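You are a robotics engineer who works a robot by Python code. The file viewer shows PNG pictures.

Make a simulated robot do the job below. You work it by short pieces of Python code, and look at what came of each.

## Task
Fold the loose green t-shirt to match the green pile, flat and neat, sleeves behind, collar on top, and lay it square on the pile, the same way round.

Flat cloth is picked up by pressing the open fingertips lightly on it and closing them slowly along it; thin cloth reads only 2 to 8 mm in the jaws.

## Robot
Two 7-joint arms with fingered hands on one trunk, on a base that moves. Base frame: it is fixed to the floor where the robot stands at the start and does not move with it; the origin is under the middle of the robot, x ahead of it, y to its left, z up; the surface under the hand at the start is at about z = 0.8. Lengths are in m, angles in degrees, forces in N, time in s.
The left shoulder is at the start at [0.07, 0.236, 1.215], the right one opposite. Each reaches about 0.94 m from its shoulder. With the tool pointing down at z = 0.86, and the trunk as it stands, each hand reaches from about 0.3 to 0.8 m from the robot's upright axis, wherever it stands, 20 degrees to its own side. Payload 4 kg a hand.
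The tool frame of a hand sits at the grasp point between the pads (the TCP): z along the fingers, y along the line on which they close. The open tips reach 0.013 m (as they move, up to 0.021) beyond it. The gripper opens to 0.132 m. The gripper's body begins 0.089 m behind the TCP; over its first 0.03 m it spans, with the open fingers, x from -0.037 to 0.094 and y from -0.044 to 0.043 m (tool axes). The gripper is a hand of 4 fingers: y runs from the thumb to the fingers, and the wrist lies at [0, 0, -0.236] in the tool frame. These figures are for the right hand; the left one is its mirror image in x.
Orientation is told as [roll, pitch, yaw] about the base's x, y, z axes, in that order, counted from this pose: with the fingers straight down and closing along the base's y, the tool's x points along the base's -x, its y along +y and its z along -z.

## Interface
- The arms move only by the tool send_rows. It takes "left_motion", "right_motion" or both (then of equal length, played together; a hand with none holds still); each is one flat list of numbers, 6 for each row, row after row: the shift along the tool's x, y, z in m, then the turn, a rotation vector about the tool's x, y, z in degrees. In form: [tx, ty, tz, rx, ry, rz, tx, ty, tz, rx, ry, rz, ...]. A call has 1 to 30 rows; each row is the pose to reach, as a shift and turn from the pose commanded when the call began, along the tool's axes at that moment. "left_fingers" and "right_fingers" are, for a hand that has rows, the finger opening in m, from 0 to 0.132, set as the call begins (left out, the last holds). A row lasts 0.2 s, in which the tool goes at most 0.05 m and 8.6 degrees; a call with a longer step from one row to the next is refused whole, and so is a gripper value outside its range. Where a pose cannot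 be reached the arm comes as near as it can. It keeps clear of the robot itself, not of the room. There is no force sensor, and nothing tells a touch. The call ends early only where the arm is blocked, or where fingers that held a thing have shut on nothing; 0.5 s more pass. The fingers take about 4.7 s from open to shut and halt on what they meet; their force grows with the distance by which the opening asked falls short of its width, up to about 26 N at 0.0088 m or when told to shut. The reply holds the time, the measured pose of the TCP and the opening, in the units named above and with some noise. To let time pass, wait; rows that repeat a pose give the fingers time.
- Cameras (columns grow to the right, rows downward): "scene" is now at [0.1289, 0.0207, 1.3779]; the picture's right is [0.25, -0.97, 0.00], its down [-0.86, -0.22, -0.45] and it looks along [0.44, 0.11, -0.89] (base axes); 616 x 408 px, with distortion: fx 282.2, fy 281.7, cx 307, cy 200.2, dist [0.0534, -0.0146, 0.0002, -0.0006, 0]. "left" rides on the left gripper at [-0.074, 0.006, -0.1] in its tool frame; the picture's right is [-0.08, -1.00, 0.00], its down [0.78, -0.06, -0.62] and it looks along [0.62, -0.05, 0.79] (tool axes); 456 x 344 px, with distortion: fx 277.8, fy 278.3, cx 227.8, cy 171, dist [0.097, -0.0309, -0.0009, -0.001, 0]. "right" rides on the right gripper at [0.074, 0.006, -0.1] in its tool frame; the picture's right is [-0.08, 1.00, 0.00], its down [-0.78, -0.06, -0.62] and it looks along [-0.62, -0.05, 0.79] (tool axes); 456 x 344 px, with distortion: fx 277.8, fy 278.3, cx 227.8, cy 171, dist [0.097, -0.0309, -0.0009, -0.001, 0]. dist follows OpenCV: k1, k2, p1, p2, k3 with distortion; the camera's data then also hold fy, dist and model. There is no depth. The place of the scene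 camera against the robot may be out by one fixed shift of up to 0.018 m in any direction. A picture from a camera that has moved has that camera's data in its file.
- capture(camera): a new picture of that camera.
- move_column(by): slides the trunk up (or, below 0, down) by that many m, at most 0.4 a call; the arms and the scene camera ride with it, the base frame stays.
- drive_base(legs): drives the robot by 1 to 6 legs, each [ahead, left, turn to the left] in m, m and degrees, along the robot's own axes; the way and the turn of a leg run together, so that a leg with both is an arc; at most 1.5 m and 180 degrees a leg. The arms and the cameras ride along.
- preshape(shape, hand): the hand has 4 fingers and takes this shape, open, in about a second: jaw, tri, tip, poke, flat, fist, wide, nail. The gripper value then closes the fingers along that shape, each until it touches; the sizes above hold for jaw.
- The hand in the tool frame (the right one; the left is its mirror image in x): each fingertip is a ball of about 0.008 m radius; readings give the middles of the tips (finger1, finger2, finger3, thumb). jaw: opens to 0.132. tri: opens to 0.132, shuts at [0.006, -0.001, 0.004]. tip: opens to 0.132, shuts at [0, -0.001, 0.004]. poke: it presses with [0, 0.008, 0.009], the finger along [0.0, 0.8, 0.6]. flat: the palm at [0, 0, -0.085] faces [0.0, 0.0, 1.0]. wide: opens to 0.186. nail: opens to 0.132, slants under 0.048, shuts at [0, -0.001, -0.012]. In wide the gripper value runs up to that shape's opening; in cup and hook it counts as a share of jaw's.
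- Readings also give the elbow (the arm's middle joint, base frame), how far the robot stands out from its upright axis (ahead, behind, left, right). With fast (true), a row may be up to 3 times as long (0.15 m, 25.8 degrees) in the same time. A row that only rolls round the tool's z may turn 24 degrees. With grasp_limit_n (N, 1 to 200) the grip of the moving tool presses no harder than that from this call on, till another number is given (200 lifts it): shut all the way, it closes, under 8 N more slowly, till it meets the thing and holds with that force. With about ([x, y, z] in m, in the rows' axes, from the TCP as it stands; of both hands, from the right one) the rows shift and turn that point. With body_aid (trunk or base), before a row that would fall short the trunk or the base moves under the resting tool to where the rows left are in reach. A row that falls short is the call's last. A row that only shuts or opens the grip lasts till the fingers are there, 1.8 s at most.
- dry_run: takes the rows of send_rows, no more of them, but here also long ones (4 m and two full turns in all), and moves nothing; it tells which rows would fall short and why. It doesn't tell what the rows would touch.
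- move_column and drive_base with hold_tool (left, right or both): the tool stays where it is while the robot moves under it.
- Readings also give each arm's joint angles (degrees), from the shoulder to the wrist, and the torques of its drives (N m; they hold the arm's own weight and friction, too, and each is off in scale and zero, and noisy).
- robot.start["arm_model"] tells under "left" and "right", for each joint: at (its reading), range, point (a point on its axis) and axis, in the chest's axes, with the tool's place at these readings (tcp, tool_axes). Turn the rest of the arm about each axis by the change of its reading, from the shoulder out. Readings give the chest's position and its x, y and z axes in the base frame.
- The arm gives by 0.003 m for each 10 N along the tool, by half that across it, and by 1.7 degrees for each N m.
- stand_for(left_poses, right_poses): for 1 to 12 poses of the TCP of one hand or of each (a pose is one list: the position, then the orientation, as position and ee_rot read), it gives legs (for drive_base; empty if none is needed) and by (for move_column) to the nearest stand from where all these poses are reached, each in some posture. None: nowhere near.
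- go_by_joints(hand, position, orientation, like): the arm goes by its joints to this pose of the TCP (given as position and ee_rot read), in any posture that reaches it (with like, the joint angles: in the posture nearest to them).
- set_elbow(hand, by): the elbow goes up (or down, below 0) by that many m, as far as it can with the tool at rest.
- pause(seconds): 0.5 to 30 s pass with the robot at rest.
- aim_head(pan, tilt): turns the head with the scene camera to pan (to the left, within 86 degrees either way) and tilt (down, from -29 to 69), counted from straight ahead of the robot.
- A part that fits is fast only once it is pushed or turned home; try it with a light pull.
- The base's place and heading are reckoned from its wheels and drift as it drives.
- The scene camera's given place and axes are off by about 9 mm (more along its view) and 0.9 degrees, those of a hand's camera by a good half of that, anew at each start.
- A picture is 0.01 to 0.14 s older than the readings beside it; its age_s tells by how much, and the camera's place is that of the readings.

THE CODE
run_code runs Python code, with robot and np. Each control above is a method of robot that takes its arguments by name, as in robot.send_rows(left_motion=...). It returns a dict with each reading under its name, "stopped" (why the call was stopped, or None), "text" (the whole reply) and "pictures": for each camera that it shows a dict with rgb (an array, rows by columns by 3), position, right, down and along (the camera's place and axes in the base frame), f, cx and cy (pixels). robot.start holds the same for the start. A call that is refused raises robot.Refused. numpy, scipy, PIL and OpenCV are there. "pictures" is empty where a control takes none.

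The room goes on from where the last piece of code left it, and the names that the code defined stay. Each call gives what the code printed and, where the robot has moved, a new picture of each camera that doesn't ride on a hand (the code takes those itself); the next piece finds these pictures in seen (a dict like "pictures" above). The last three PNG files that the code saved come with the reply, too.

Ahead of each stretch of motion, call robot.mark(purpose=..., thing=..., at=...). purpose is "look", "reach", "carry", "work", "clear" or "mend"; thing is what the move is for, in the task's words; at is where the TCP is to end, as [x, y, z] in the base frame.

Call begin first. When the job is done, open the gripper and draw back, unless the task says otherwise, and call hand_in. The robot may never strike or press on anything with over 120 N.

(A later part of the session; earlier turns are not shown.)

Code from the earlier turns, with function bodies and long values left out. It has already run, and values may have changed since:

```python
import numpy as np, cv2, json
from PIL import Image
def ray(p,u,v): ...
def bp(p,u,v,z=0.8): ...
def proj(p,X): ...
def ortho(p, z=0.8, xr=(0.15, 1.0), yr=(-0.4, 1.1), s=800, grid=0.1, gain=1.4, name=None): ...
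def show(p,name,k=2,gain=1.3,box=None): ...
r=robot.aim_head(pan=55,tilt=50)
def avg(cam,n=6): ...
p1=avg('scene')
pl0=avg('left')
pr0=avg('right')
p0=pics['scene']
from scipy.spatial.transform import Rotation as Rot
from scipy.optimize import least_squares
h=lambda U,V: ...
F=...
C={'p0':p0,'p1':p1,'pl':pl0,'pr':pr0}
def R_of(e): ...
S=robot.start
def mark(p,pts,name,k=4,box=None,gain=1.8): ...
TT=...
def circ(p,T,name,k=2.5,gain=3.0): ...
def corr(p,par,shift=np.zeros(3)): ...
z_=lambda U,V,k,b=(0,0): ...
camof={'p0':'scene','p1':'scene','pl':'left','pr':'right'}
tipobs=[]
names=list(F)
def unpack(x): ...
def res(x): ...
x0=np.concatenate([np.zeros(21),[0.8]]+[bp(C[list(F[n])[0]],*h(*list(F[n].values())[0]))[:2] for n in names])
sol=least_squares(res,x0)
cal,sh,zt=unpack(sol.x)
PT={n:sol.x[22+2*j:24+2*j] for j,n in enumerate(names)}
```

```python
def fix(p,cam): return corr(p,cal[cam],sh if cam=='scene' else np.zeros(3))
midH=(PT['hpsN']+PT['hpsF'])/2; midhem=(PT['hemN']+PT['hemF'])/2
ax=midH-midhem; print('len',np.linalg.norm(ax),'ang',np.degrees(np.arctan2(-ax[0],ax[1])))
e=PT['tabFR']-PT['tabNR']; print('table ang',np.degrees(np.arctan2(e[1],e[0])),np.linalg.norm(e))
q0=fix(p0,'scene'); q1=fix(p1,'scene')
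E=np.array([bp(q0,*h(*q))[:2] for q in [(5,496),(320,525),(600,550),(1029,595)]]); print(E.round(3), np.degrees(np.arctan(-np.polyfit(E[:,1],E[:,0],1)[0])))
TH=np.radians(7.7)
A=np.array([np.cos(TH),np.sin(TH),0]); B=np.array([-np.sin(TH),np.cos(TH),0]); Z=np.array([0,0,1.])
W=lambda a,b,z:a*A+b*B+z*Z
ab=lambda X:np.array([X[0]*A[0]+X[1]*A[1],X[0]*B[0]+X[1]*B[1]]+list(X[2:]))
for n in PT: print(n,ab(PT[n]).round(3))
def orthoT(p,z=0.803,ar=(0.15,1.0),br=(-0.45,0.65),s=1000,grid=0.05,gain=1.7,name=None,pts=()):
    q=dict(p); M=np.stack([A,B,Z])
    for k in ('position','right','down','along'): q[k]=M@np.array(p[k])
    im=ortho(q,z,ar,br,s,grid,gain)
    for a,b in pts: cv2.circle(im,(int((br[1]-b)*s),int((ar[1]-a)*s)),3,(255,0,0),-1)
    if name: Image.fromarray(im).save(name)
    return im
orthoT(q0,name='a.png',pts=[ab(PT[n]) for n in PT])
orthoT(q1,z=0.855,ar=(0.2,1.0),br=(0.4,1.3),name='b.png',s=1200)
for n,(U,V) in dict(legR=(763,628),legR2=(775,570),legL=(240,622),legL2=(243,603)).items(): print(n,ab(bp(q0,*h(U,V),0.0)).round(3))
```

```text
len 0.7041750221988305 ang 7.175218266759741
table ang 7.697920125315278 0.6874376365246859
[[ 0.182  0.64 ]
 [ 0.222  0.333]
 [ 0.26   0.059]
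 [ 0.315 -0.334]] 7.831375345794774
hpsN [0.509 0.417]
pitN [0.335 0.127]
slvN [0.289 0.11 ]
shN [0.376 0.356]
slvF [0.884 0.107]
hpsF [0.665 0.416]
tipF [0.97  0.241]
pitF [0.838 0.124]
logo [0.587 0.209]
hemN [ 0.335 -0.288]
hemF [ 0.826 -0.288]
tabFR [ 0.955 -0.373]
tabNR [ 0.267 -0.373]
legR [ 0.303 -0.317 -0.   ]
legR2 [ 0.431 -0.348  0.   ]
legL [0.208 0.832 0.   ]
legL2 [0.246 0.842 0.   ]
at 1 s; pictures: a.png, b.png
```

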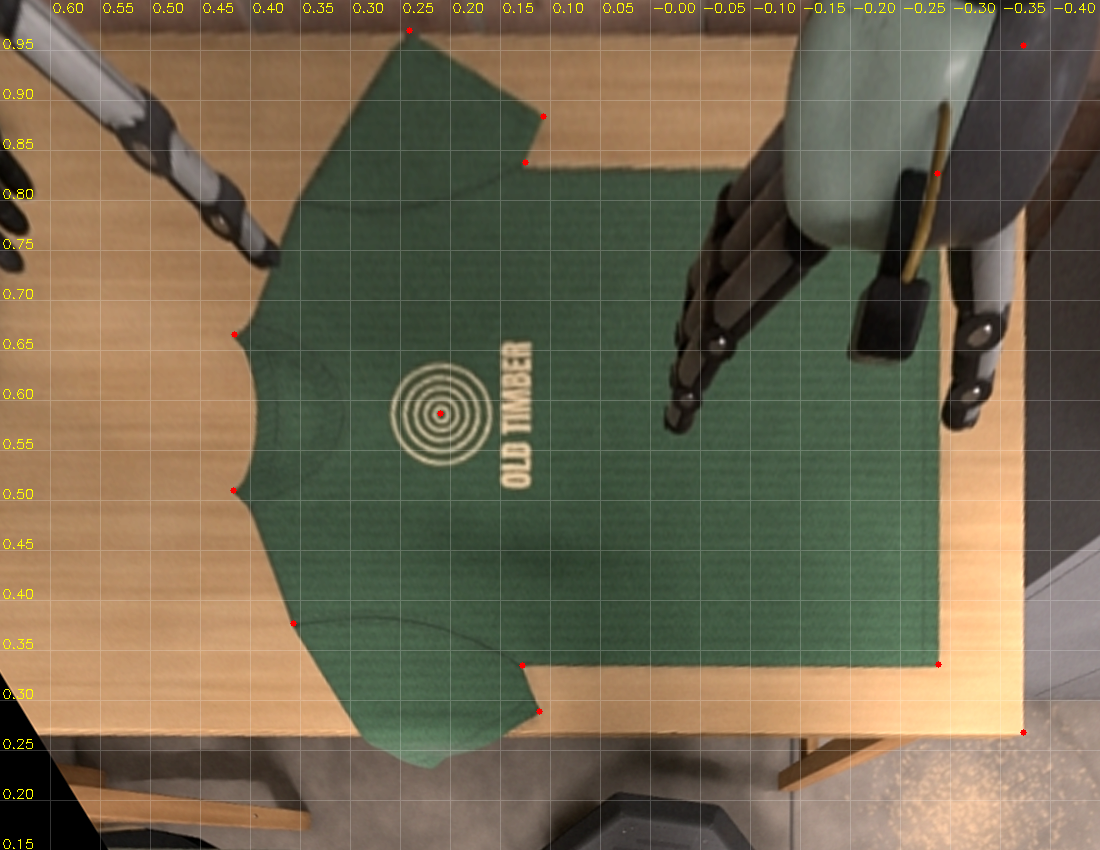

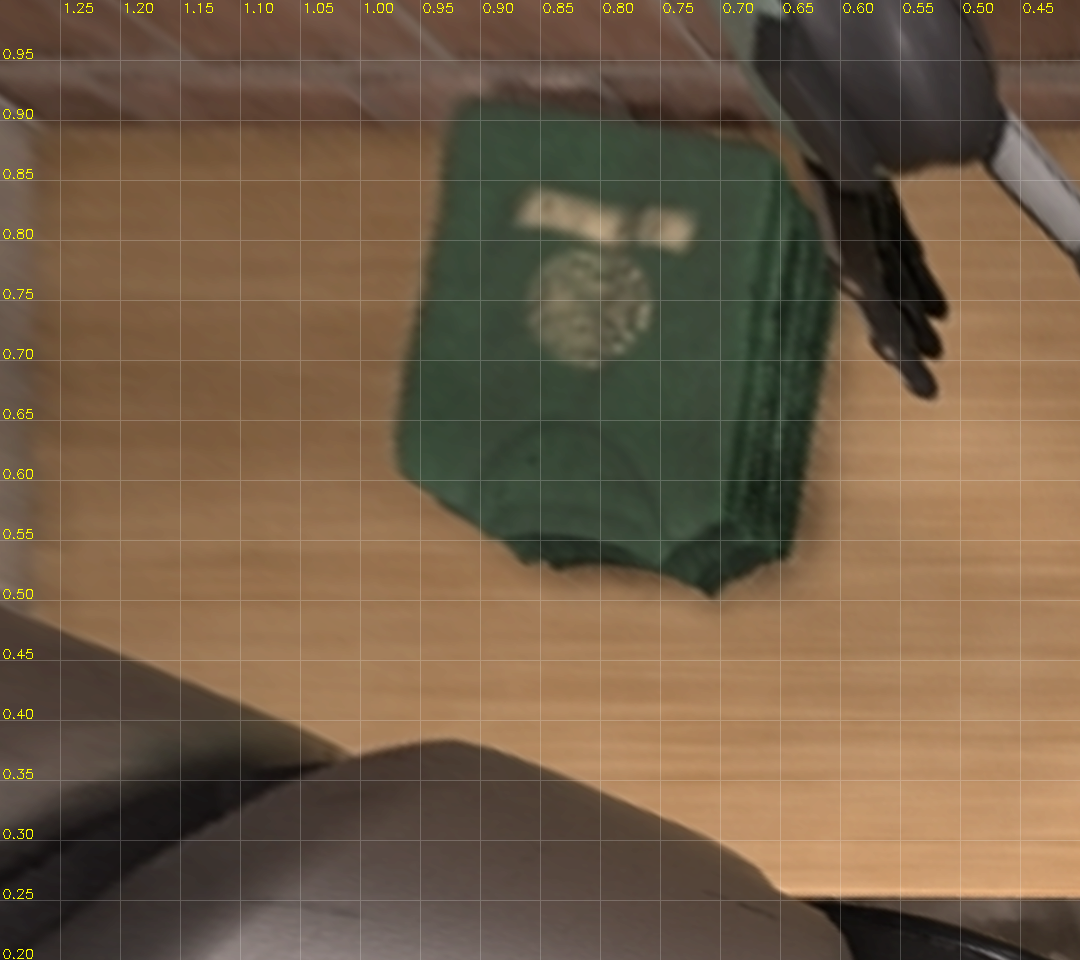

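```python
from scipy.spatial.transform import Slerp
R0=np.diag([-1,1,-1.])
def RR(yaw,tilt=0,tdir=0,th=None):
    """tool axes: yaw about z (table frame), then lean so that the fingers point toward heading tdir by tilt"""
    th=TH if th is None else th
    t=np.radians(tdir)+th
    axis=np.array([-np.sin(t),np.cos(t),0])
    return Rot.from_rotvec(-np.radians(tilt)*axis).as_matrix()@Rot.from_euler('z',np.radians(yaw)+th).as_matrix()@R0
def eul(R): return Rot.from_matrix(R@R0).as_euler('xyz',degrees=True)
def rows(c,poses):
    out=[]
    for p,R in poses:
        out+=list(c[1].T@(p-c[0]))+list(np.degrees(Rot.from_matrix(c[1].T@R).as_rotvec()))
    return [float(v) for v in out]
last=r
cmd={hd:(np.array(last[hd+'_position']),R_of(last[hd+'_ee_rot'])) for hd in ('left','right')}
print(robot.capture(camera='left').keys())
def test(a0,b0,L,Rr):
    f=lambda l:[(np.array([a-a0,b-b0,z]),RR(yaw,t,0,0)) for a,b,z,yaw,t in l]
    d=robot.dry_run(left_motion=rows(cmd['left'],f(L)),right_motion=rows(cmd['right'],f(Rr)))
    print(d['text']); return d
path=lambda b,y:[(0.725,b,0.9,y,0),(0.725,b,0.812,y,0),(0.76,b,1.0,y,15),(0.87,b,1.33,y,45),(0.6,b,1.07,y,45),(0.34,b,0.825,y,40),(0.3,b,0.9,y,40)]
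d=test(0.09,0.045,path(0.35,-90),path(-0.265,-90)); print({k:v for k,v in d.items() if k!='text'})
d=test(0.09,0.045,path(0.35,90),path(-0.265,90))
```

```text
dict_keys(['stopped', 'text', 'taken', 'pictures'])
left hand would fall short: row 1, 2, 3, 4, 5, 6, 7 (row 1: joint 2, 7 at its end (1 is at the shoulder); short by 0.104 m and 43.0 degrees; the last pose is in reach with the trunk moved by 0.15 m; with body_aid the robot looks for a place from which the rows are in reach)
right hand would fall short: row 6, 7 (row 6: joint 4 at its end (1 is at the shoulder); short by 0.346 m and 5.0 degrees; the last pose is in reach with the trunk moved by 0.15 m; with body_aid the robot looks for a place from which the rows are in reach)
left fingertips at the last pose, as now bent (base frame): [[0.269, 0.281, 0.944], [0.269, 0.304, 0.944], [0.269, 0.327, 0.945], [0.153, 0.305, 0.849]]
right fingertips at the last pose, as now bent (base frame): [[0.269, -0.288, 0.944], [0.269, -0.311, 0.944], [0.269, -0.334, 0.944], [0.155, -0.311, 0.849]]
{'stopped': None, 'left hand would fall short': 'row 1, 2, 3, 4, 5, 6, 7 (row 1: joint 2, 7 at its end (1 is at the shoulder); short by 0.104 m and 43.0 degrees; the last pose is in reach with the trunk moved by 0.15 m; with body_aid the robot looks for a place from which the rows are in reach)', 'right hand would fall short': 'row 6, 7 (row 6: joint 4 at its end (1 is at the shoulder); short by 0.346 m and 5.0 degrees; the last pose is in reach with the trunk moved by 0.15 m; with body_aid the robot looks for a place from which the rows are in reach)', 'left fingertips at the last pose, as now bent (base frame)': [[0.269, 0.281, 0.944], [0.269, 0.304, 0.944], [0.269, 0.327, 0.945], [0.153, 0.305, 0.849]], 'right fingertips at the last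 pose, as now bent (base frame)': [[0.269, -0.288, 0.944], [0.269, -0.311, 0.944], [0.269, -0.334, 0.944], [0.155, -0.311, 0.849]], 'pictures': {}}
left hand would fall short: row 1, 2, 3, 4, 6, 7 (row 1: joint 1, 2 at its end (1 is at the shoulder); short by 0.021 m and 8.0 degrees; the last pose is in reach with the trunk moved by 0.15 m; with body_aid the robot looks for a place from which the rows are in reach)
right hand would fall short: row 6, 7 (row 6: joint 4 at its end (1 is at the shoulder); short by 0.346 m and 5.0 degrees; the last pose is in reach with the trunk moved by 0.15 m; with body_aid the robot looks for a place from which the rows are in reach)
left fingertips at the last pose, as now bent (base frame): [[0.156, 0.328, 0.849], [0.156, 0.305, 0.849], [0.156, 0.282, 0.849], [0.27, 0.304, 0.947]]
right fingertips at the last pose, as now bent (base frame): [[0.156, -0.334, 0.849], [0.156, -0.311, 0.849], [0.156, -0.288, 0.849], [0.27, -0.311, 0.945]]
at 1 s; pictures: scene
```

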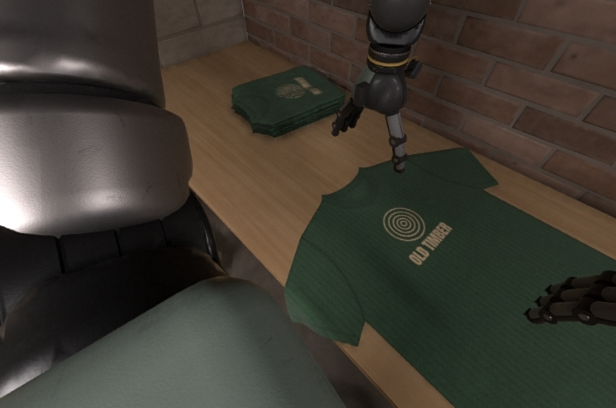

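```python
AM=robot.start['arm_model']
def rodr(a,t):
    K=np.array([[0,-a[2],a[1]],[a[2],0,-a[0]],[-a[1],a[0],0]]); return np.eye(3)+np.sin(t)*K+(1-np.cos(t))*K@K
MD={hd:dict(at=np.array(m['at']),rng=np.array(m['range']),pt=np.array(m['point']),ax=np.array(m['axis'])/np.linalg.norm(m['axis'],axis=1)[:,None],tcp=np.array(m['tcp']),R=np.array(m['tool_axes']).T) for hd,m in AM.items()}
def fk(hd,q):
    m=MD[hd]; R=np.eye(3); t=np.zeros(3); P=[];Ax=[]
    for i in range(7):
        P.append(R@m['pt'][i]+t); Ax.append(R@m['ax'][i])
        Ri=rodr(m['ax'][i],np.radians(q[i]-m['at'][i])); t=t+R@(m['pt'][i]-Ri@m['pt'][i]); R=R@Ri
    p=R@m['tcp']+t; P=np.array(P); Ax=np.array(Ax)
    J=np.vstack([np.cross(Ax,p-P).T,Ax.T])
    return p,R@m['R'],J,P
def ik(hd,p,R,q0,it=60,cen=0.15):
    m=MD[hd]; q=np.array(q0,float); lo,hi=m['rng'].T; mid=(lo+hi)/2; hf=(hi-lo)/2
    for k in range(it):
        pp,Rq,J,P=fk(hd,q)
        e=np.r_[p-pp,0.3*Rot.from_matrix(R@Rq.T).as_rotvec()]; J=J.copy(); J[3:]*=0.3
        Ji=J.T@np.linalg.inv(J@J.T+1e-4*np.eye(6))
        g=-((q-mid)/hf)**5*cen*(k<it-10)
        dq=Ji@e+(np.eye(7)-np.linalg.pinv(J)@J)@g
        dq*=min(1,0.3/(np.abs(dq).max()+1e-9))
        q=np.clip(q+np.degrees(dq),lo+1,hi-1)
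    pp,Rq,J,P=fk(hd,q)
    return q,np.linalg.norm(p-pp)+0.3*np.linalg.norm(Rot.from_matrix(R@Rq.T).as_rotvec()),P[3]
rng=np.random.default_rng(0)
def sols(hd,p,R,n=25):
    out=[]; lo,hi=MD[hd]['rng'].T
    for _ in range(n):
        q,e,el=ik(hd,p,R,rng.uniform(lo,hi),it=70)
        if e<0.003 and not any(np.abs(q-o[0]).max()<25 for o in out): out.append((q,el))
    return out
def follow(hd,poses,q,n=4,pr=True):
    for i,(p,R) in enumerate(poses):
        if i:
            sl=Slerp([0,1],Rot.from_matrix([poses[i-1][1],R]))
            for s in np.linspace(0,1,n+1)[1:-1]: q,e,el=ik(hd,poses[i-1][0]*(1-s)+p*s,sl(s).as_matrix(),q,it=18)
        q,e,el=ik(hd,p,R,q,it=30)
        if pr: print('   ',q.round(0),round(e,3),el.round(2))
    return q
def chestposes(l,a0,b0,zc): return [(np.array([a-a0,b-b0,z-zc]),RR(yaw,t,0,0)) for a,b,z,yaw,t in l]
for hd,b in (('left',0.35),('right',-0.265)):
  for y in (-90,90):
    ps=chestposes(path(b,y),0.07,0.045,1.215)
    print(hd,y)
    for q,el in sols(hd,*ps[1],n=14):
        print('  start',q.round(0)); follow(hd,ps[1:],q)
```

```text
left -90
  start [  88.  -14.  109.   52.   74.   11. -130.]
    [  88.  -14.  109.   52.   74.   10. -130.] 0.0 [ 0.41  0.18 -0.02]
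    [ 111.  -21.  113.   73.   72.   11. -142.] 0.0 [0.38 0.13 0.11]
    [ 127.  -10.  105.   39.   74.    7. -122.] 0.0 [0.35 0.21 0.21]
    [ 149.  -22.  138.  138.   51.  -20. -171.] 0.128 [0.26 0.12 0.27]
    [105.  74. 144. 143.  51. -63. -51.] 0.908 [ 0.15  0.57 -0.  ]
    [145.  68.  94. 143.  82. -17.  29.] 0.34 [0.12 0.57 0.08]
  start [  89.   28. -111.   53.  -72.   12.  117.]
    [  88.   28. -108.   52.  -74.   11.  116.] 0.0 [ 0.39  0.37 -0.02]
    [ 109.   37. -109.   72.  -75.    8.  126.] 0.0 [0.35 0.42 0.09]
    [ 127.   23. -104.   40.  -74.    8.  109.] 0.0 [0.33 0.34 0.2 ]
    [116.  73. -98. 138. -76. -23. 152.] 0.0 [0.18 0.56 0.05]
    [  16.   87. -113.  143.   70.  -40.   31.] 0.141 [ 0.07  0.58 -0.05]
    [  -8.  119. -107.  143.   68.  -18.   35.] 0.382 [0.08 0.55 0.14]
left 90
  start [  44.    9.  -15.   61.   54. -111.  132.]
    [  44.    9.  -15.   61.   54. -111.  132.] 0.0 [ 0.33  0.28 -0.23]
    [  50.   13.  -12.   81.   37. -114.  149.] 0.06 [ 0.35  0.31 -0.19]
    [  91.    5.   -9.   50.   57. -101.  126.] 0.0 [0.41 0.26 0.04]
    [  22.   20.   -3.  139.   38. -114.  157.] 0.05 [ 0.22  0.35 -0.29]
    [ -21.  -22.   30.  143.   83. -102.   49.] 0.153 [-0.02  0.12 -0.32]
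    [ -46.  -22.   19.  143.   83. -107.   65.] 0.391 [-0.15  0.11 -0.25]
  start [  88.   28. -108.   52.  -74.   10.  -64.]
    [  89.   28. -111.   53.  -73.   12.  -63.] 0.0 [ 0.39  0.37 -0.01]
    [ 111.   36. -113.   73.  -73.   10.  -53.] 0.0 [0.35 0.42 0.1 ]
    [ 129.   23. -108.   41.  -72.   11.  -69.] 0.0 [0.33 0.34 0.2 ]
    [ 117.   73. -100.  138.  -75.  -23.  -28.] 0.0 [0.18 0.56 0.06]
    [  16.   87. -113.  143.   70.  -40. -149.] 0.141 [ 0.07  0.58 -0.05]
    [  -9.  118. -107.  143.   68.  -18. -145.] 0.381 [0.08 0.55 0.14]
  start [ 92. -13. 118.  55.  68.  17.  46.]
    [ 91. -13. 117.  55.  69.  16.  46.] 0.0 [ 0.41  0.18 -0.  ]
    [115. -20. 121.  75.  66.  16.  34.] 0.0 [0.38 0.14 0.13]
    [130.  -9. 113.  43.  70.  14.  53.] 0.0 [0.34 0.21 0.22]
    [152. -22. 143. 139.  45. -19. -10.] 0.002 [0.24 0.12 0.28]
    [ 144.   93.  120.  143.   67.  -40. -149.] 0.142 [ 0.05  0.58 -0.04]
    [ 145.   69.   94.  143.   82.  -17. -151.] 0.34 [0.12 0.57 0.08]
right -90
  start [  88.   28. -107.   52.  -74.   10.  115.]
    [  88.   28. -108.   52.  -74.   10.  115.] 0.0 [ 0.39 -0.37 -0.02]
    [ 109.   37. -110.   72.  -75.    8.  125.] 0.0 [ 0.35 -0.42  0.09]
    [ 127.   23. -104.   40.  -74.    8.  109.] 0.0 [ 0.33 -0.34  0.2 ]
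    [116.  74. -98. 137. -76. -23. 151.] 0.0 [ 0.18 -0.56  0.05]
    [  17.   88. -114.  143.   69.  -39.   32.] 0.141 [ 0.07 -0.58 -0.04]
    [  -8.  120. -107.  143.   67.  -18.   37.] 0.382 [ 0.08 -0.55  0.15]
  start [  88.  -14.  108.   52.   74.   10. -129.]
    [  88.  -14.  108.   52.   74.   10. -130.] 0.0 [ 0.41 -0.18 -0.02]
    [ 111.  -21.  113.   73.   72.   11. -142.] 0.0 [ 0.38 -0.14  0.11]
    [ 127.   -9.  104.   39.   74.    7. -122.] 0.0 [ 0.35 -0.21  0.21]
    [ 148.  -22.  137.  138.   52.  -19. -171.] 0.131 [ 0.26 -0.13  0.27]
    [106.  87. 146. 143.  57. -64. -68.] 0.896 [ 0.07 -0.58 -0.03]
    [146.  67.  93. 143.  82. -17.  31.] 0.339 [ 0.13 -0.57  0.09]
  start [  42.    9.  -10.   64.   42. -110.  -38.]
    [  41.    8.   -8.   66.   35. -110.  -33.] 0.0 [ 0.32 -0.28 -0.24]
    [  49.    8.   -1.   83.   15. -114.  -17.] 0.038 [ 0.35 -0.28 -0.2 ]
    [  85.    5.    2.   62.   11. -102.  -15.] 0.0 [ 0.41 -0.27  0.  ]
    [  22.    6.    8.  139.   18. -114.  -21.] 0.043 [ 0.23 -0.28 -0.31]
    [ -21.  -22.   30.  143.   83. -102. -131.] 0.148 [-0.02 -0.12 -0.32]
    [ -46.  -22.   20.  143.   83. -108. -115.] 0.389 [-0.15 -0.12 -0.25]
right 90
  start [ 91. -13. 114.  54.  71.  15.  47.]
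    [ 91. -13. 116.  54.  70.  16.  46.] 0.0 [ 0.41 -0.19 -0.01]
    [115. -20. 121.  75.  66.  16.  34.] 0.0 [ 0.38 -0.15  0.13]
    [130.  -9. 113.  42.  70.  14.  53.] 0.0 [ 0.34 -0.21  0.22]
    [152. -22. 142. 138.  46. -19. -11.] 0.002 [ 0.24 -0.13  0.28]
    [ 144.   92.  120.  143.   67.  -39. -148.] 0.142 [ 0.06 -0.58 -0.04]
    [ 146.   67.   93.  143.   82.  -17. -149.] 0.339 [ 0.13 -0.57  0.09]
  start [  90.   28. -114.   53.  -71.   14.  -62.]
    [  90.   28. -112.   53.  -72.   13.  -62.] 0.0 [ 0.39 -0.37 -0.01]
    [ 111.   37. -113.   72.  -73.   10.  -54.] 0.0 [ 0.35 -0.42  0.1 ]
    [ 129.   23. -108.   41.  -72.   12.  -69.] 0.0 [ 0.33 -0.35  0.2 ]
    [117.  74. -99. 137. -75. -23. -29.] 0.0 [ 0.18 -0.56  0.05]
    [  18.   88. -114.  143.   69.  -39. -148.] 0.141 [ 0.07 -0.58 -0.04]
    [  -8.  120. -107.  143.   67.  -18. -143.] 0.381 [ 0.08 -0.55  0.15]
  start [  44.   10.  -15.   60.   55. -111.  131.]
    [  44.   10.  -15.   61.   54. -111.  132.] 0.0 [ 0.33 -0.29 -0.23]
    [  51.   14.  -12.   81.   37. -114.  149.] 0.06 [ 0.35 -0.31 -0.19]
    [  91.    5.   -9.   50.   57. -101.  126.] 0.0 [ 0.41 -0.26  0.04]
    [  22.   20.   -2.  139.   38. -114.  156.] 0.051 [ 0.22 -0.35 -0.29]
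    [ -21.  -22.   30.  143.   83. -102.   49.] 0.148 [-0.02 -0.12 -0.32]
    [ -46.  -22.   20.  143.   83. -108.   65.] 0.389 [-0.15 -0.12 -0.25]
  start [  42.    1.   19.   65.  -38. -110. -159.]
    [  45.    0.   26.   60.  -57. -112. -144.] 0.0 [ 0.33 -0.25 -0.22]
    [  53.   -5.   26.   81.  -40. -114. -162.] 0.066 [ 0.36 -0.22 -0.18]
    [  94.    7.   18.   45.  -66. -100. -132.] 0.0 [ 0.41 -0.29  0.05]
    [  36.  -22.   38.  139.  -31. -114. -171.] 0.177 [ 0.28 -0.12 -0.25]
    [  43.  -22.  109.  143.   22. -107.   50.] 0.265 [ 0.29 -0.13 -0.25]
    [  86.  -22.  146.  143.  -10. -114.   47.] 0.269 [ 0.39 -0.12 -0.05]
at 1 s; pictures: none, as the robot has not moved
```

```python
path=lambda b,y:[(0.725,b,0.812,y,0),(0.76,b,1.0,y,15),(0.87,b,1.33,y,40),(0.72,b,1.2,y,40),(0.6,b,1.07,y,40),(0.47,b,0.95,y,38),(0.34,b,0.825,y,35),(0.30,b,0.88,y,30)]
for a0,zc in ((0.08,1.385),(0.06,1.36)):
  for hd,b in (('left',0.35),):
    print(a0,zc); follow(hd,chestposes(path(b,90),a0,0.045,zc),[88,28,-108,52,-74,10,-64])
p2=[(0.81,0.2,0.812,0,20),(0.7,0.2,1.0,0,10),(0.5,0.2,1.0,0,0),(0.34,0.2,0.83,0,0)]
follow('left',chestposes(p2,0.08,0.045,1.385),[88,28,-108,52,-74,10,24])
```

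```text
0.08 1.385
    [  70.   12. -120.   22.  -57.   22.  -69.] 0.0 [ 0.38  0.28 -0.13]
    [ 85.  39. -97.  71. -67.  -8. -60.] 0.0 [ 0.35  0.43 -0.03]
    [113.  37. -98.  66. -68.  -5. -61.] 0.0 [0.34 0.42 0.12]
    [104.  61. -97. 112. -67. -22. -43.] 0.0 [0.26 0.52 0.05]
    [ 77.  75. -90. 132. -54. -42. -47.] 0.0 [ 0.18  0.56 -0.03]
    [ 33.  83. -89. 137.   7. -54. -96.] 0.0 [ 0.11  0.58 -0.06]
    [  -2.   71.  -89.  124.   50.  -41. -128.] 0.0 [ 0.06  0.55 -0.14]
    [ -11.   78.  -83.  137.   53.  -44. -134.] 0.0 [ 0.05  0.57 -0.1 ]
0.06 1.36
    [  73.   10. -134.   21.  -52.   34.  -60.] 0.0 [ 0.39  0.27 -0.12]
    [  89.   36. -100.   66.  -67.   -4.  -61.] 0.0 [ 0.36  0.42 -0.01]
    [115.  31. -99.  55. -69.  -1. -65.] 0.0 [0.35 0.39 0.13]
    [108.  58. -98. 107. -68. -19. -44.] 0.0 [0.27 0.51 0.06]
    [ 84.  73. -92. 130. -59. -38. -44.] 0.0 [ 0.2   0.56 -0.01]
    [ 43.  84. -89. 139. -11. -54. -82.] 0.0 [ 0.11  0.58 -0.05]
    [   3.   74.  -89.  128.   46.  -44. -126.] 0.0 [ 0.07  0.56 -0.13]
    [  -8.   82.  -83.  141.   49.  -48. -131.] 0.0 [ 0.06  0.57 -0.08]
    [  71.    2. -128.   29.  -37.    7. -135.] 0.0 [ 0.39  0.22 -0.13]
    [  94.   26. -111.   83.  -66.   -3. -122.] 0.0 [0.39 0.36 0.01]
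    [  98.   35. -115.  120.  -69.   -4.  -98.] 0.0 [0.36 0.41 0.03]
    [  60.   38. -112.  122.  -66.  -41. -100.] 0.0 [ 0.31  0.43 -0.15]
at 1 s; pictures: none, as the robot has not moved
```

```python
path=lambda b,y:[(0.725,b,0.812,y,0),(0.76,b,1.0,y,15),(0.87,b,1.33,y,35),(0.72,b,1.2,y,35),(0.6,b,1.07,y,32),(0.47,b,0.95,y,30),(0.345,b,0.825,y,30),(0.32,b,0.88,y,20)]
for a0,zc in ((0.09,1.345),(0.11,1.365),(0.08,1.315)):
    print(a0,zc); follow('left',chestposes(path(0.35,90),a0,0.045,zc),[88,28,-108,52,-74,10,-64])
```

```text
0.09 1.345
    [  73.   24. -104.   41.  -65.    5.  -70.] 0.0 [ 0.38  0.35 -0.1 ]
    [  91.   42. -101.   76.  -69.   -5.  -55.] 0.0 [0.35 0.44 0.  ]
    [ 121.   30. -107.   56.  -73.    8.  -62.] 0.0 [0.34 0.38 0.16]
    [ 117.   57. -104.  109.  -72.  -11.  -39.] 0.0 [0.26 0.51 0.09]
    [  98.   71. -100.  132.  -70.  -27.  -33.] 0.0 [0.21 0.55 0.02]
    [ 59.  84. -92. 143. -45. -50. -53.] 0.0 [ 0.12  0.58 -0.03]
    [   5.   78.  -92.  134.   42.  -48. -123.] 0.0 [ 0.07  0.57 -0.1 ]
    [  4.  91. -77. 143.   5. -55. -94.] 0.045 [ 0.08  0.58 -0.02]
0.11 1.365
    [  71.   27. -102.   47.  -63.    2.  -68.] 0.0 [ 0.37  0.36 -0.11]
    [ 88.  44. -99.  81. -68.  -9. -54.] 0.0 [ 0.34  0.45 -0.01]
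    [ 121.   35. -106.   67.  -72.    4.  -58.] 0.0 [0.33 0.41 0.15]
    [ 115.   60. -103.  114.  -72.  -13.  -38.] 0.0 [0.25 0.52 0.08]
    [ 93.  73. -98. 135. -68. -31. -34.] 0.0 [0.2  0.56 0.  ]
    [ 49.  86. -91. 143. -31. -53. -64.] 0.0 [ 0.11  0.58 -0.04]
    [   0.   75.  -92.  130.   47.  -45. -127.] 0.0 [ 0.07  0.56 -0.12]
    [  -3.   87.  -80.  143.   22.  -54. -108.] 0.008 [ 0.07  0.58 -0.05]
0.08 1.315
    [  77.   24. -105.   42.  -67.    7.  -69.] 0.0 [ 0.39  0.35 -0.08]
    [  96.   40. -103.   75.  -70.   -2.  -55.] 0.0 [0.35 0.43 0.02]
    [ 123.   24. -110.   46.  -74.   13.  -67.] 0.0 [0.35 0.35 0.17]
    [ 121.   55. -106.  106.  -73.   -7.  -40.] 0.0 [0.26 0.5  0.11]
    [ 105.   70. -102.  131.  -72.  -22.  -32.] 0.0 [0.21 0.55 0.04]
    [ 70.  83. -93. 143. -57. -45. -41.] 0.027 [ 0.14  0.57 -0.03]
    [  10.   82.  -94.  139.   40.  -50. -122.] 0.0 [ 0.08  0.57 -0.08]
    [ 11.  95. -74. 143. -13. -55. -78.] 0.112 [0.07 0.58 0.  ]
at 1 s; pictures: none, as the robot has not moved
```

```python
def leg_to(r,X,hd_deg):
    x,y,t=r['robot x, y, heading']; t=np.radians(t); turn=np.radians(hd_deg)-t
    d=np.array([X[0]-x,X[1]-y]); a=-(t+turn/2)
    d=np.array([[np.cos(a),-np.sin(a)],[np.sin(a),np.cos(a)]])@d
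    if abs(turn)>1e-3: d*= (turn/2)/np.sin(turn/2)
    return [float(d[0]),float(d[1]),float(np.degrees(turn))]
def brief(r):
    print('t',r.get('time_s'),'stopped',r['stopped'],'base',r['robot x, y, heading'],'chest z',r['chest position'][2])
    for hd in ('left','right'):
        print(' ',hd,'ab',ab(np.array(r[hd+'_position'])).round(4),'rot',r[hd+'_ee_rot'],'gap',r[hd+'_finger_gap'],'q',r[hd+'_joint angles'])
        print('     tq',r[hd+'_joint torques'],'tips',r[hd+'_fingertips'])
def sync(r,hands=('left','right')):
    for hd in hands: cmd[hd]=(np.array(r[hd+'_position']),R_of(r[hd+'_ee_rot']))
def snap(cam,n=3): return fix(avg(cam,n),cam)
robot.mark(purpose='reach',thing='loose green t-shirt',at=W(0.725,0.35,0.88).tolist())
lg=leg_to(last,W(0.075,0.045,0),7.7); print(lg)
r=robot.drive_base(legs=[lg]); 
r=robot.aim_head(pan=0,tilt=55); last=r; brief(r); sync(r)
s2=snap('scene'); show(s2,'a.png'); orthoT(s2,name='b.png',pts=[ab(PT[n]) for n in PT])
l2=snap('left'); r2=snap('right')
```

```text
[0.07571763228495272, 0.04844463539687442, 7.6]
t 4.8 stopped None base [0.074, 0.0571, 7.5] chest z 1.2147
  left ab [0.5539 0.4214 1.0253] rot [-0.1, 0.7, 7.7] gap 0.1318 q [-24.9, 137.5, 17.7, 112.5, -57.8, 32.8, -129.8]
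     tq [11.16, 7.38, 5.71, -3.61, -0.08, -0.03, 0.08] tips [[-0.0233, 0.0742, 0.0051], [0.0005, 0.0744, 0.0049], [0.023, 0.0742, 0.0049], [0.0001, -0.0758, 0.0041]]
  right ab [0.4884 0.0061 1.0573] rot [-0.3, 0.6, 7.4] gap 0.1318 q [129.4, 18.6, -104.7, 117.9, -70.8, 32.6, 100.1]
     tq [14.82, 1.02, 6.62, -4.27, 0.06, 0.04, 0.14] tips [[0.0226, 0.0747, 0.0047], [0.0002, 0.0738, 0.0057], [-0.0225, 0.074, 0.0048], [0.0, -0.0744, 0.0037]]
at 5 s; pictures: scene, a.png, b.png
```

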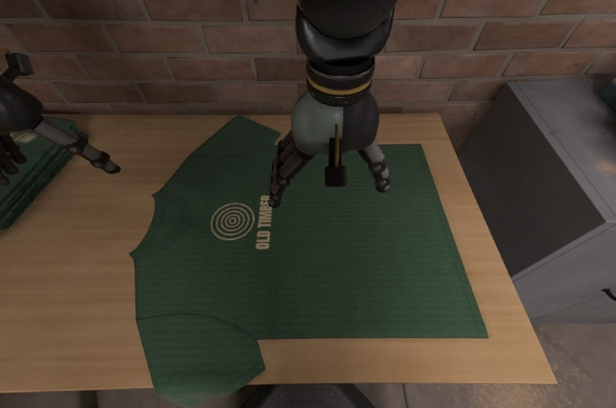

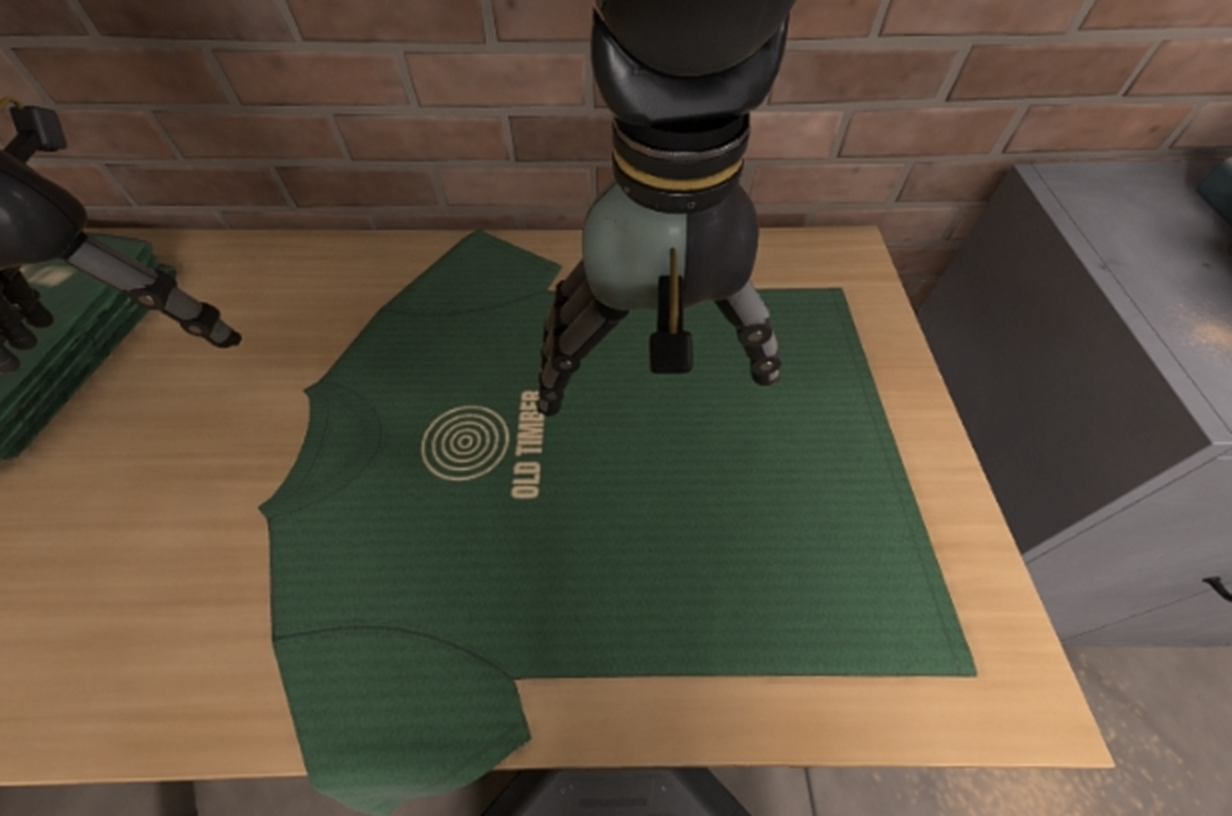

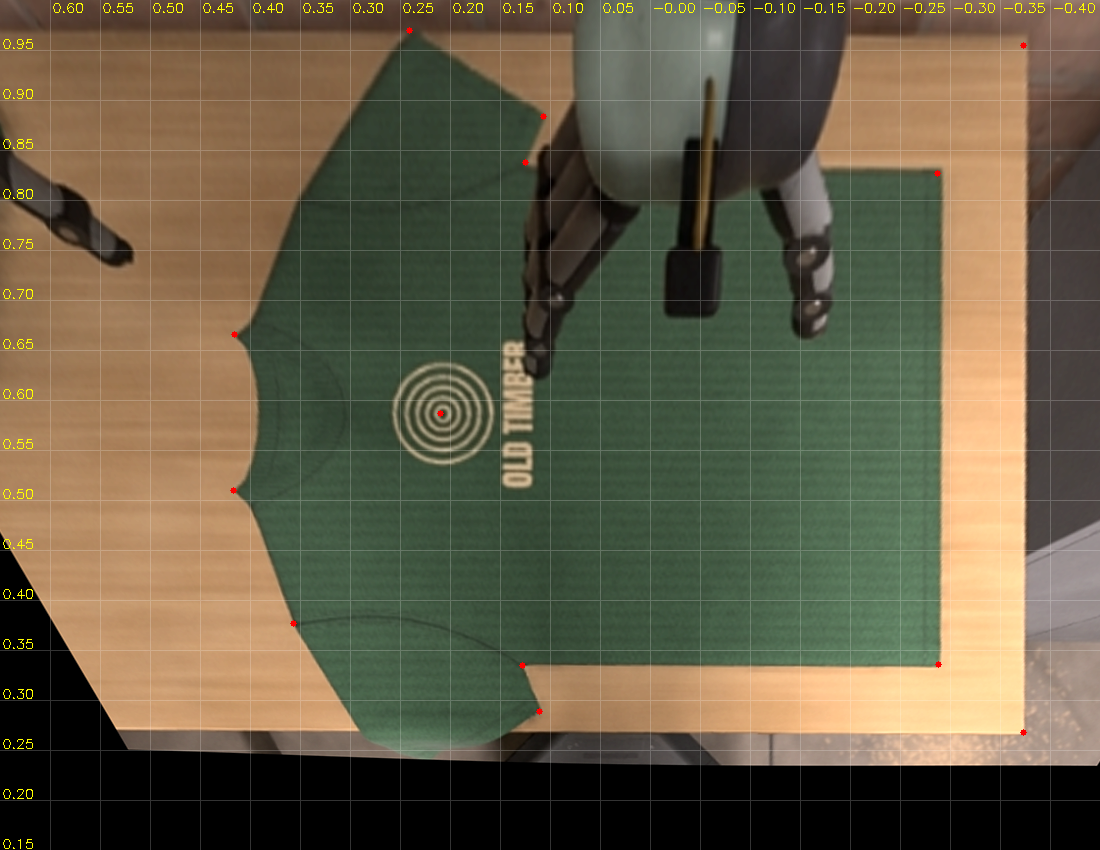

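```python
def chest(r):
    Rc=np.array(r['chest axes']).T; U,_,Vt=np.linalg.svd(Rc); return np.array(r['chest position']),U@Vt
def toC(r,p,R):
    c,Rc=chest(r); return Rc.T@(p-c),Rc.T@R
def fkw(r,hd,q):
    c,Rc=chest(r); p,R,J,P=fk(hd,q); return c+Rc@p,Rc@R,P@Rc.T+c
qc=np.array(last['left_joint angles'])
for like in ([88,28,-108,52,-74,10,-64],[80,50,-90,70,-70,-10,-64]):
  q,e,el=ik('left',*toC(last,W(0.70,0.35,0.93),RR(90)),like); print(q.round(0),e)
  for s in np.linspace(0,1,9):
    p,R,P=fkw(last,'left',qc*(1-s)+q*s); print(' ',ab(p).round(3),'z-axis',ab(R[:,2]).round(2),'elbow',ab(P[3]).round(2))
for y in (90,45,0):
    d=robot.dry_run(left_motion=rows(cmd['left'],[(W(0.725,0.35,0.9),RR(y)),(W(0.725,0.35,0.812),RR(y))]),right_motion=rows(cmd['right'],[(W(0.725,-0.265,0.9),RR(y)),(W(0.725,-0.265,0.812),RR(y))])); print(y,d['text'][:600])
```

```text
[ 109.   35. -121.   75.  -75.   20.  -51.] 4.348915691576668e-16
  [0.551 0.42  1.027] z-axis [-0.01 -0.   -1.  ] elbow [0.29 0.51 1.44]
  [0.534 0.524 1.036] z-axis [ 0.11 -0.09 -0.99] elbow [0.21 0.56 1.41]
  [0.51  0.571 0.995] z-axis [ 0.19 -0.23 -0.95] elbow [0.16 0.61 1.34]
  [0.509 0.556 0.929] z-axis [ 0.21 -0.38 -0.9 ] elbow [0.16 0.63 1.26]
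  [0.533 0.493 0.872] z-axis [ 0.17 -0.52 -0.84] elbow [0.2  0.62 1.19]
  [0.568 0.412 0.842] z-axis [ 0.06 -0.57 -0.82] elbow [0.26 0.6  1.16]
  [0.604 0.348 0.839] z-axis [-0.05 -0.51 -0.86] elbow [0.34 0.57 1.17]
  [0.646 0.324 0.864] z-axis [-0.08 -0.31 -0.95] elbow [0.41 0.52 1.22]
  [0.7  0.35 0.93] z-axis [-0.  0. -1.] elbow [0.44 0.46 1.3 ]
[ 109.   35. -121.   75.  -75.   20.  -51.] 6.339006178753557e-16
  [0.551 0.42  1.027] z-axis [-0.01 -0.   -1.  ] elbow [0.29 0.51 1.44]
  [0.534 0.524 1.036] z-axis [ 0.11 -0.09 -0.99] elbow [0.21 0.56 1.41]
  [0.51  0.571 0.995] z-axis [ 0.19 -0.23 -0.95] elbow [0.16 0.61 1.34]
  [0.509 0.556 0.93 ] z-axis [ 0.21 -0.38 -0.9 ] elbow [0.16 0.63 1.26]
  [0.533 0.493 0.872] z-axis [ 0.17 -0.52 -0.84] elbow [0.2  0.62 1.19]
  [0.568 0.413 0.842] z-axis [ 0.06 -0.57 -0.82] elbow [0.26 0.6  1.16]
  [0.604 0.348 0.839] z-axis [-0.05 -0.51 -0.86] elbow [0.34 0.57 1.17]
  [0.646 0.325 0.864] z-axis [-0.08 -0.31 -0.95] elbow [0.41 0.52 1.22]
  [0.7  0.35 0.93] z-axis [-0.  0. -1.] elbow [0.44 0.46 1.3 ]
90 left hand would fall short: row 1, 2 (row 1: joint 1, 2 at its end (1 is at the shoulder); short by 0.029 m and 11.0 degrees; another posture of the arm reaches the last pose; with body_aid the robot looks for a place from which the rows are in reach)
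left fingertips at the last pose, as now bent (base frame): [[0.594, 0.457, 0.808], [0.597, 0.434, 0.808], [0.6, 0.411, 0.808], [0.746, 0.454, 0.809]]
right fingertips at the last pose, as now bent (base frame): [[0.683, -0.199, 0.808], [0.68, -0.176, 0.808], [0.677, -0.154, 0.808], [0.827, -0.156, 0.809]]
45 left hand would fall short: row 1, 2 (row 1: joint 1, 2 at its end (1 is at the shoulder); short by 0.03 m and 6.0 degrees; another posture of the arm reaches the last pose; with body_aid the robot looks for a place from which the rows are in reach)
left fingertips at the last pose, as now bent (base frame): [[0.626, 0.507, 0.808], [0.612, 0.488, 0.808], [0.598, 0.47, 0.808], [0.731, 0.398, 0.809]]
right fingertips at the last pose, as now bent (base frame): [[0.68, -0.14, 0.808], [0.694, -0.122, 0.808], [0.708, -0.103, 0.808], [0.813, -0.212, 0.809]]
0 left hand would fall short: row 1, 2 (row 1: joint 1, 2 at its end (1 is at the shoulder); short by 0.03 m and 0.0 degrees; another posture of the arm reaches the last pose; with body_aid the robot looks for a place from which the rows are in reach)
left fingertips at the last pose, as now bent (base frame): [[0.684, 0.52, 0.808], [0.661, 0.517, 0.808], [0.638, 0.514, 0.808], [0.681, 0.368, 0.809]]
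right fingertips at the last pose, as now bent (base frame): [[0.72, -0.096, 0.808], [0.743, -0.093, 0.808], [0.766, -0.09, 0.808], [0.763, -0.241, 0.809]]
at 5 s; pictures: scene
```

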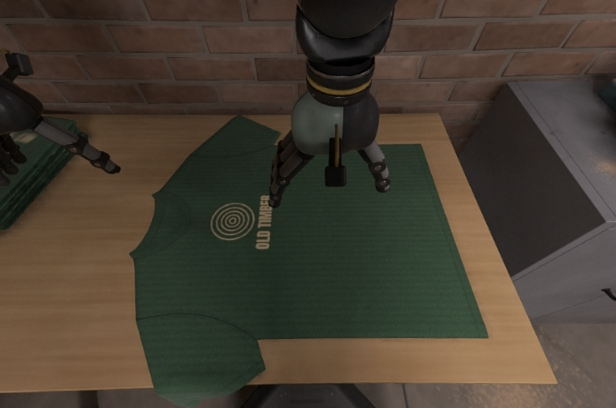

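```python
robot.mark(purpose='reach',thing='loose green t-shirt (shoulder)',at=W(0.68,0.35,1.0).tolist())
q,e,el=ik('left',*toC(last,W(0.68,0.35,1.0),RR(90)),[88,28,-108,52,-74,10,-64],cen=0.0); print(q.round(0),e)
r=robot.go_by_joints(hand='left',position=W(0.68,0.35,1.0).tolist(),orientation=eul(RR(90)).tolist(),like=[105.,45.,-105.,90.,-72.,0.,-50.])
last=r; brief(r); cmd['left']=(W(0.68,0.35,1.0),RR(90))
l3=snap('left'); show(l3,'a.png',gain=1.8)
```

```text
[ 116.   38. -117.   80.  -83.   22.  -51.] 2.609851858777406e-07
t 11.8 stopped None base [0.074, 0.0571, 7.5] chest z 1.214
  left ab [0.6801 0.3503 0.9997] rot [0.1, 0.0, 97.6] gap 0.1318 q [121.8, 36.1, -126.9, 83.3, -76.1, 26.8, -47.8]
     tq [16.72, -1.81, 7.11, -2.53, -0.07, -0.11, 0.11] tips [[-0.0233, 0.0742, 0.0051], [0.0005, 0.0744, 0.0049], [0.023, 0.0742, 0.0049], [0.0001, -0.0758, 0.0041]]
  right ab [0.4884 0.0059 1.0573] rot [-0.3, 0.6, 7.4] gap 0.1318 q [129.5, 18.6, -104.6, 118.0, -70.9, 32.7, 100.2]
     tq [15.21, 0.98, 6.43, -3.81, 0.02, 0.06, 0.13] tips [[0.0226, 0.0747, 0.0047], [0.0002, 0.0738, 0.0057], [-0.0225, 0.074, 0.0048], [0.0, -0.0744, 0.0037]]
at 12 s; pictures: scene, a.png
```

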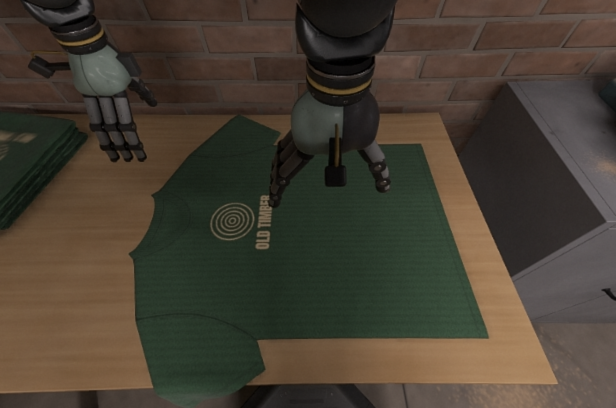

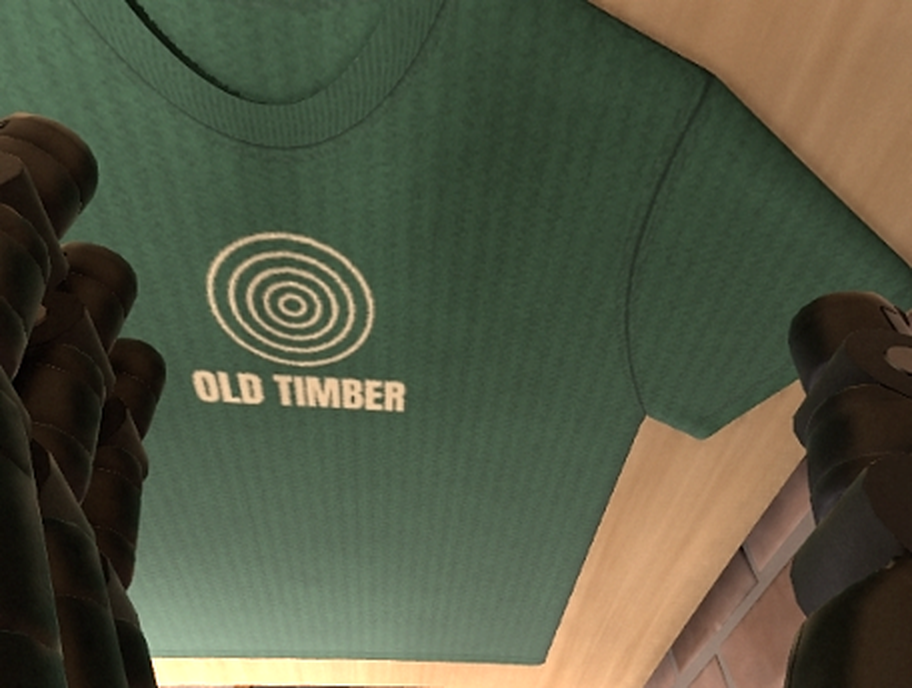

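```python
from scipy.interpolate import PchipInterpolator
def ease(n,f=0.25):
    t=(np.arange(n)+0.5)/n; v=np.minimum(1,np.minimum(t,1-t)/f+0.25); s=np.cumsum(v); return s/s[-1]
def lin(c,g,n,via=None,ez=True):
    s=ease(n) if ez else np.arange(1,n+1)/n
    sl=Slerp([0,1],Rot.from_matrix([c[1],g[1]])); out=[]
    for u in s:
        u=min(u,1.0)
        p=c[0]*(1-u)+g[0]*u if via is None else (1-u)**2*c[0]+2*u*(1-u)*via+u*u*g[0]
        out.append((p,sl(u).as_matrix()))
    return out
def steps(c,ps):
    q=[c]+ps
    return max(np.linalg.norm(q[i+1][0]-q[i][0]) for i in range(len(ps))),max(np.degrees(Rot.from_matrix(q[i][1].T@q[i+1][1]).magnitude()) for i in range(len(ps)))
def go(L=None,R=None,lf=None,rf=None,dry=False,quiet=False,**kw):
    global last
    a={}
    if L: a['left_motion']=rows(cmd['left'],L)
    if R: a['right_motion']=rows(cmd['right'],R)
    if dry:
        print([steps(cmd[hd],P) for hd,P in (('left',L),('right',R)) if P]); d=robot.dry_run(**a); print(d['text'].split('left fingertips')[0][:900]); return d
    if lf is not None: a['left_fingers']=lf
    if rf is not None: a['right_fingers']=rf
    r=robot.send_rows(**a,**kw); last=r
    if L: cmd['left']=L[-1]
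    if R: cmd['right']=R[-1]
    if not quiet: brief(r)
    if r['stopped'] or 'short' in r['text']: print('!!',r['text'])
    return r
gl=(W(0.725,0.35,0.85),RR(90)); gr=(W(0.725,-0.268,0.85),RR(90))
L=lin(cmd['left'],gl,15); Rr=lin(cmd['right'],gr,15,via=W(0.70,-0.24,1.0))
d=go(L,Rr,dry=True)
```

```text
[(np.float64(0.012139891289430991), np.float64(1.0719935464501817e-14)), (np.float64(0.04344799458400208), np.float64(7.000029646841417))]
every row is in reach
at 12 s; pictures: scene
```

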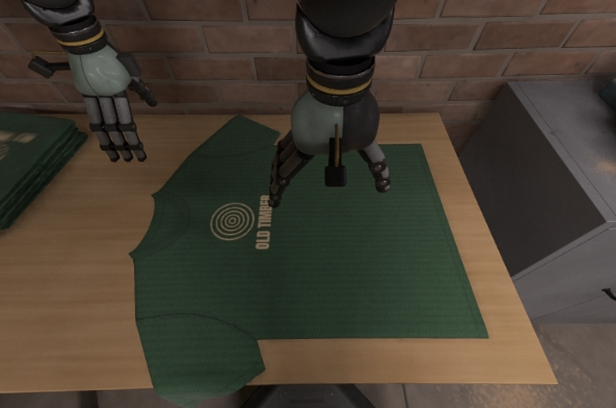

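```python
assert 'would fall short' not in d['text'], d['text']
robot.mark(purpose='reach',thing='loose green t-shirt (shoulder and hem, on the fold line)',at=gl[0].tolist())
r=go(L,Rr,0.062,0.062)
l4=snap('left'); r4=snap('right'); show(l4,'a.png',gain=1.8); show(r4,'b.png',gain=1.8)
i1=orthoT(l4,ar=(0.5,1.0),br=(0.0,0.5),s=1200,pts=[ab(PT[n]) for n in PT]); i2=orthoT(r4,ar=(0.5,1.0),br=(-0.4,0.1),s=1200,pts=[ab(PT[n]) for n in PT])
Image.fromarray(np.hstack([i1,i2])).save('c.png')
```

```text
t 15.8 stopped None base [0.074, 0.0571, 7.5] chest z 1.2148
  left ab [0.7258 0.35   0.8508] rot [0.0, 0.0, 97.5] gap 0.0612 q [102.0, 30.2, -126.4, 67.5, -65.1, 20.7, -51.5]
     tq [18.26, -0.23, 5.94, -2.41, 0.05, 0.09, 0.01] tips [[-0.0231, 0.0389, 0.0048], [0.0004, 0.0387, 0.0048], [0.0228, 0.0389, 0.005], [0.0005, -0.04, 0.003]]
  right ab [ 0.7243 -0.2683  0.8503] rot [0.1, 0.1, 97.4] gap 0.0616 q [102.2, 30.4, -127.1, 67.5, -64.9, 21.0, -51.5]
     tq [22.71, -1.35, 5.99, -2.81, 0.01, 0.17, 0.2] tips [[0.0226, 0.039, 0.0058], [0.0009, 0.0384, 0.0046], [-0.0227, 0.0383, 0.0047], [-0.0001, -0.041, 0.0028]]
at 16 s; pictures: scene, a.png, b.png, c.png
```

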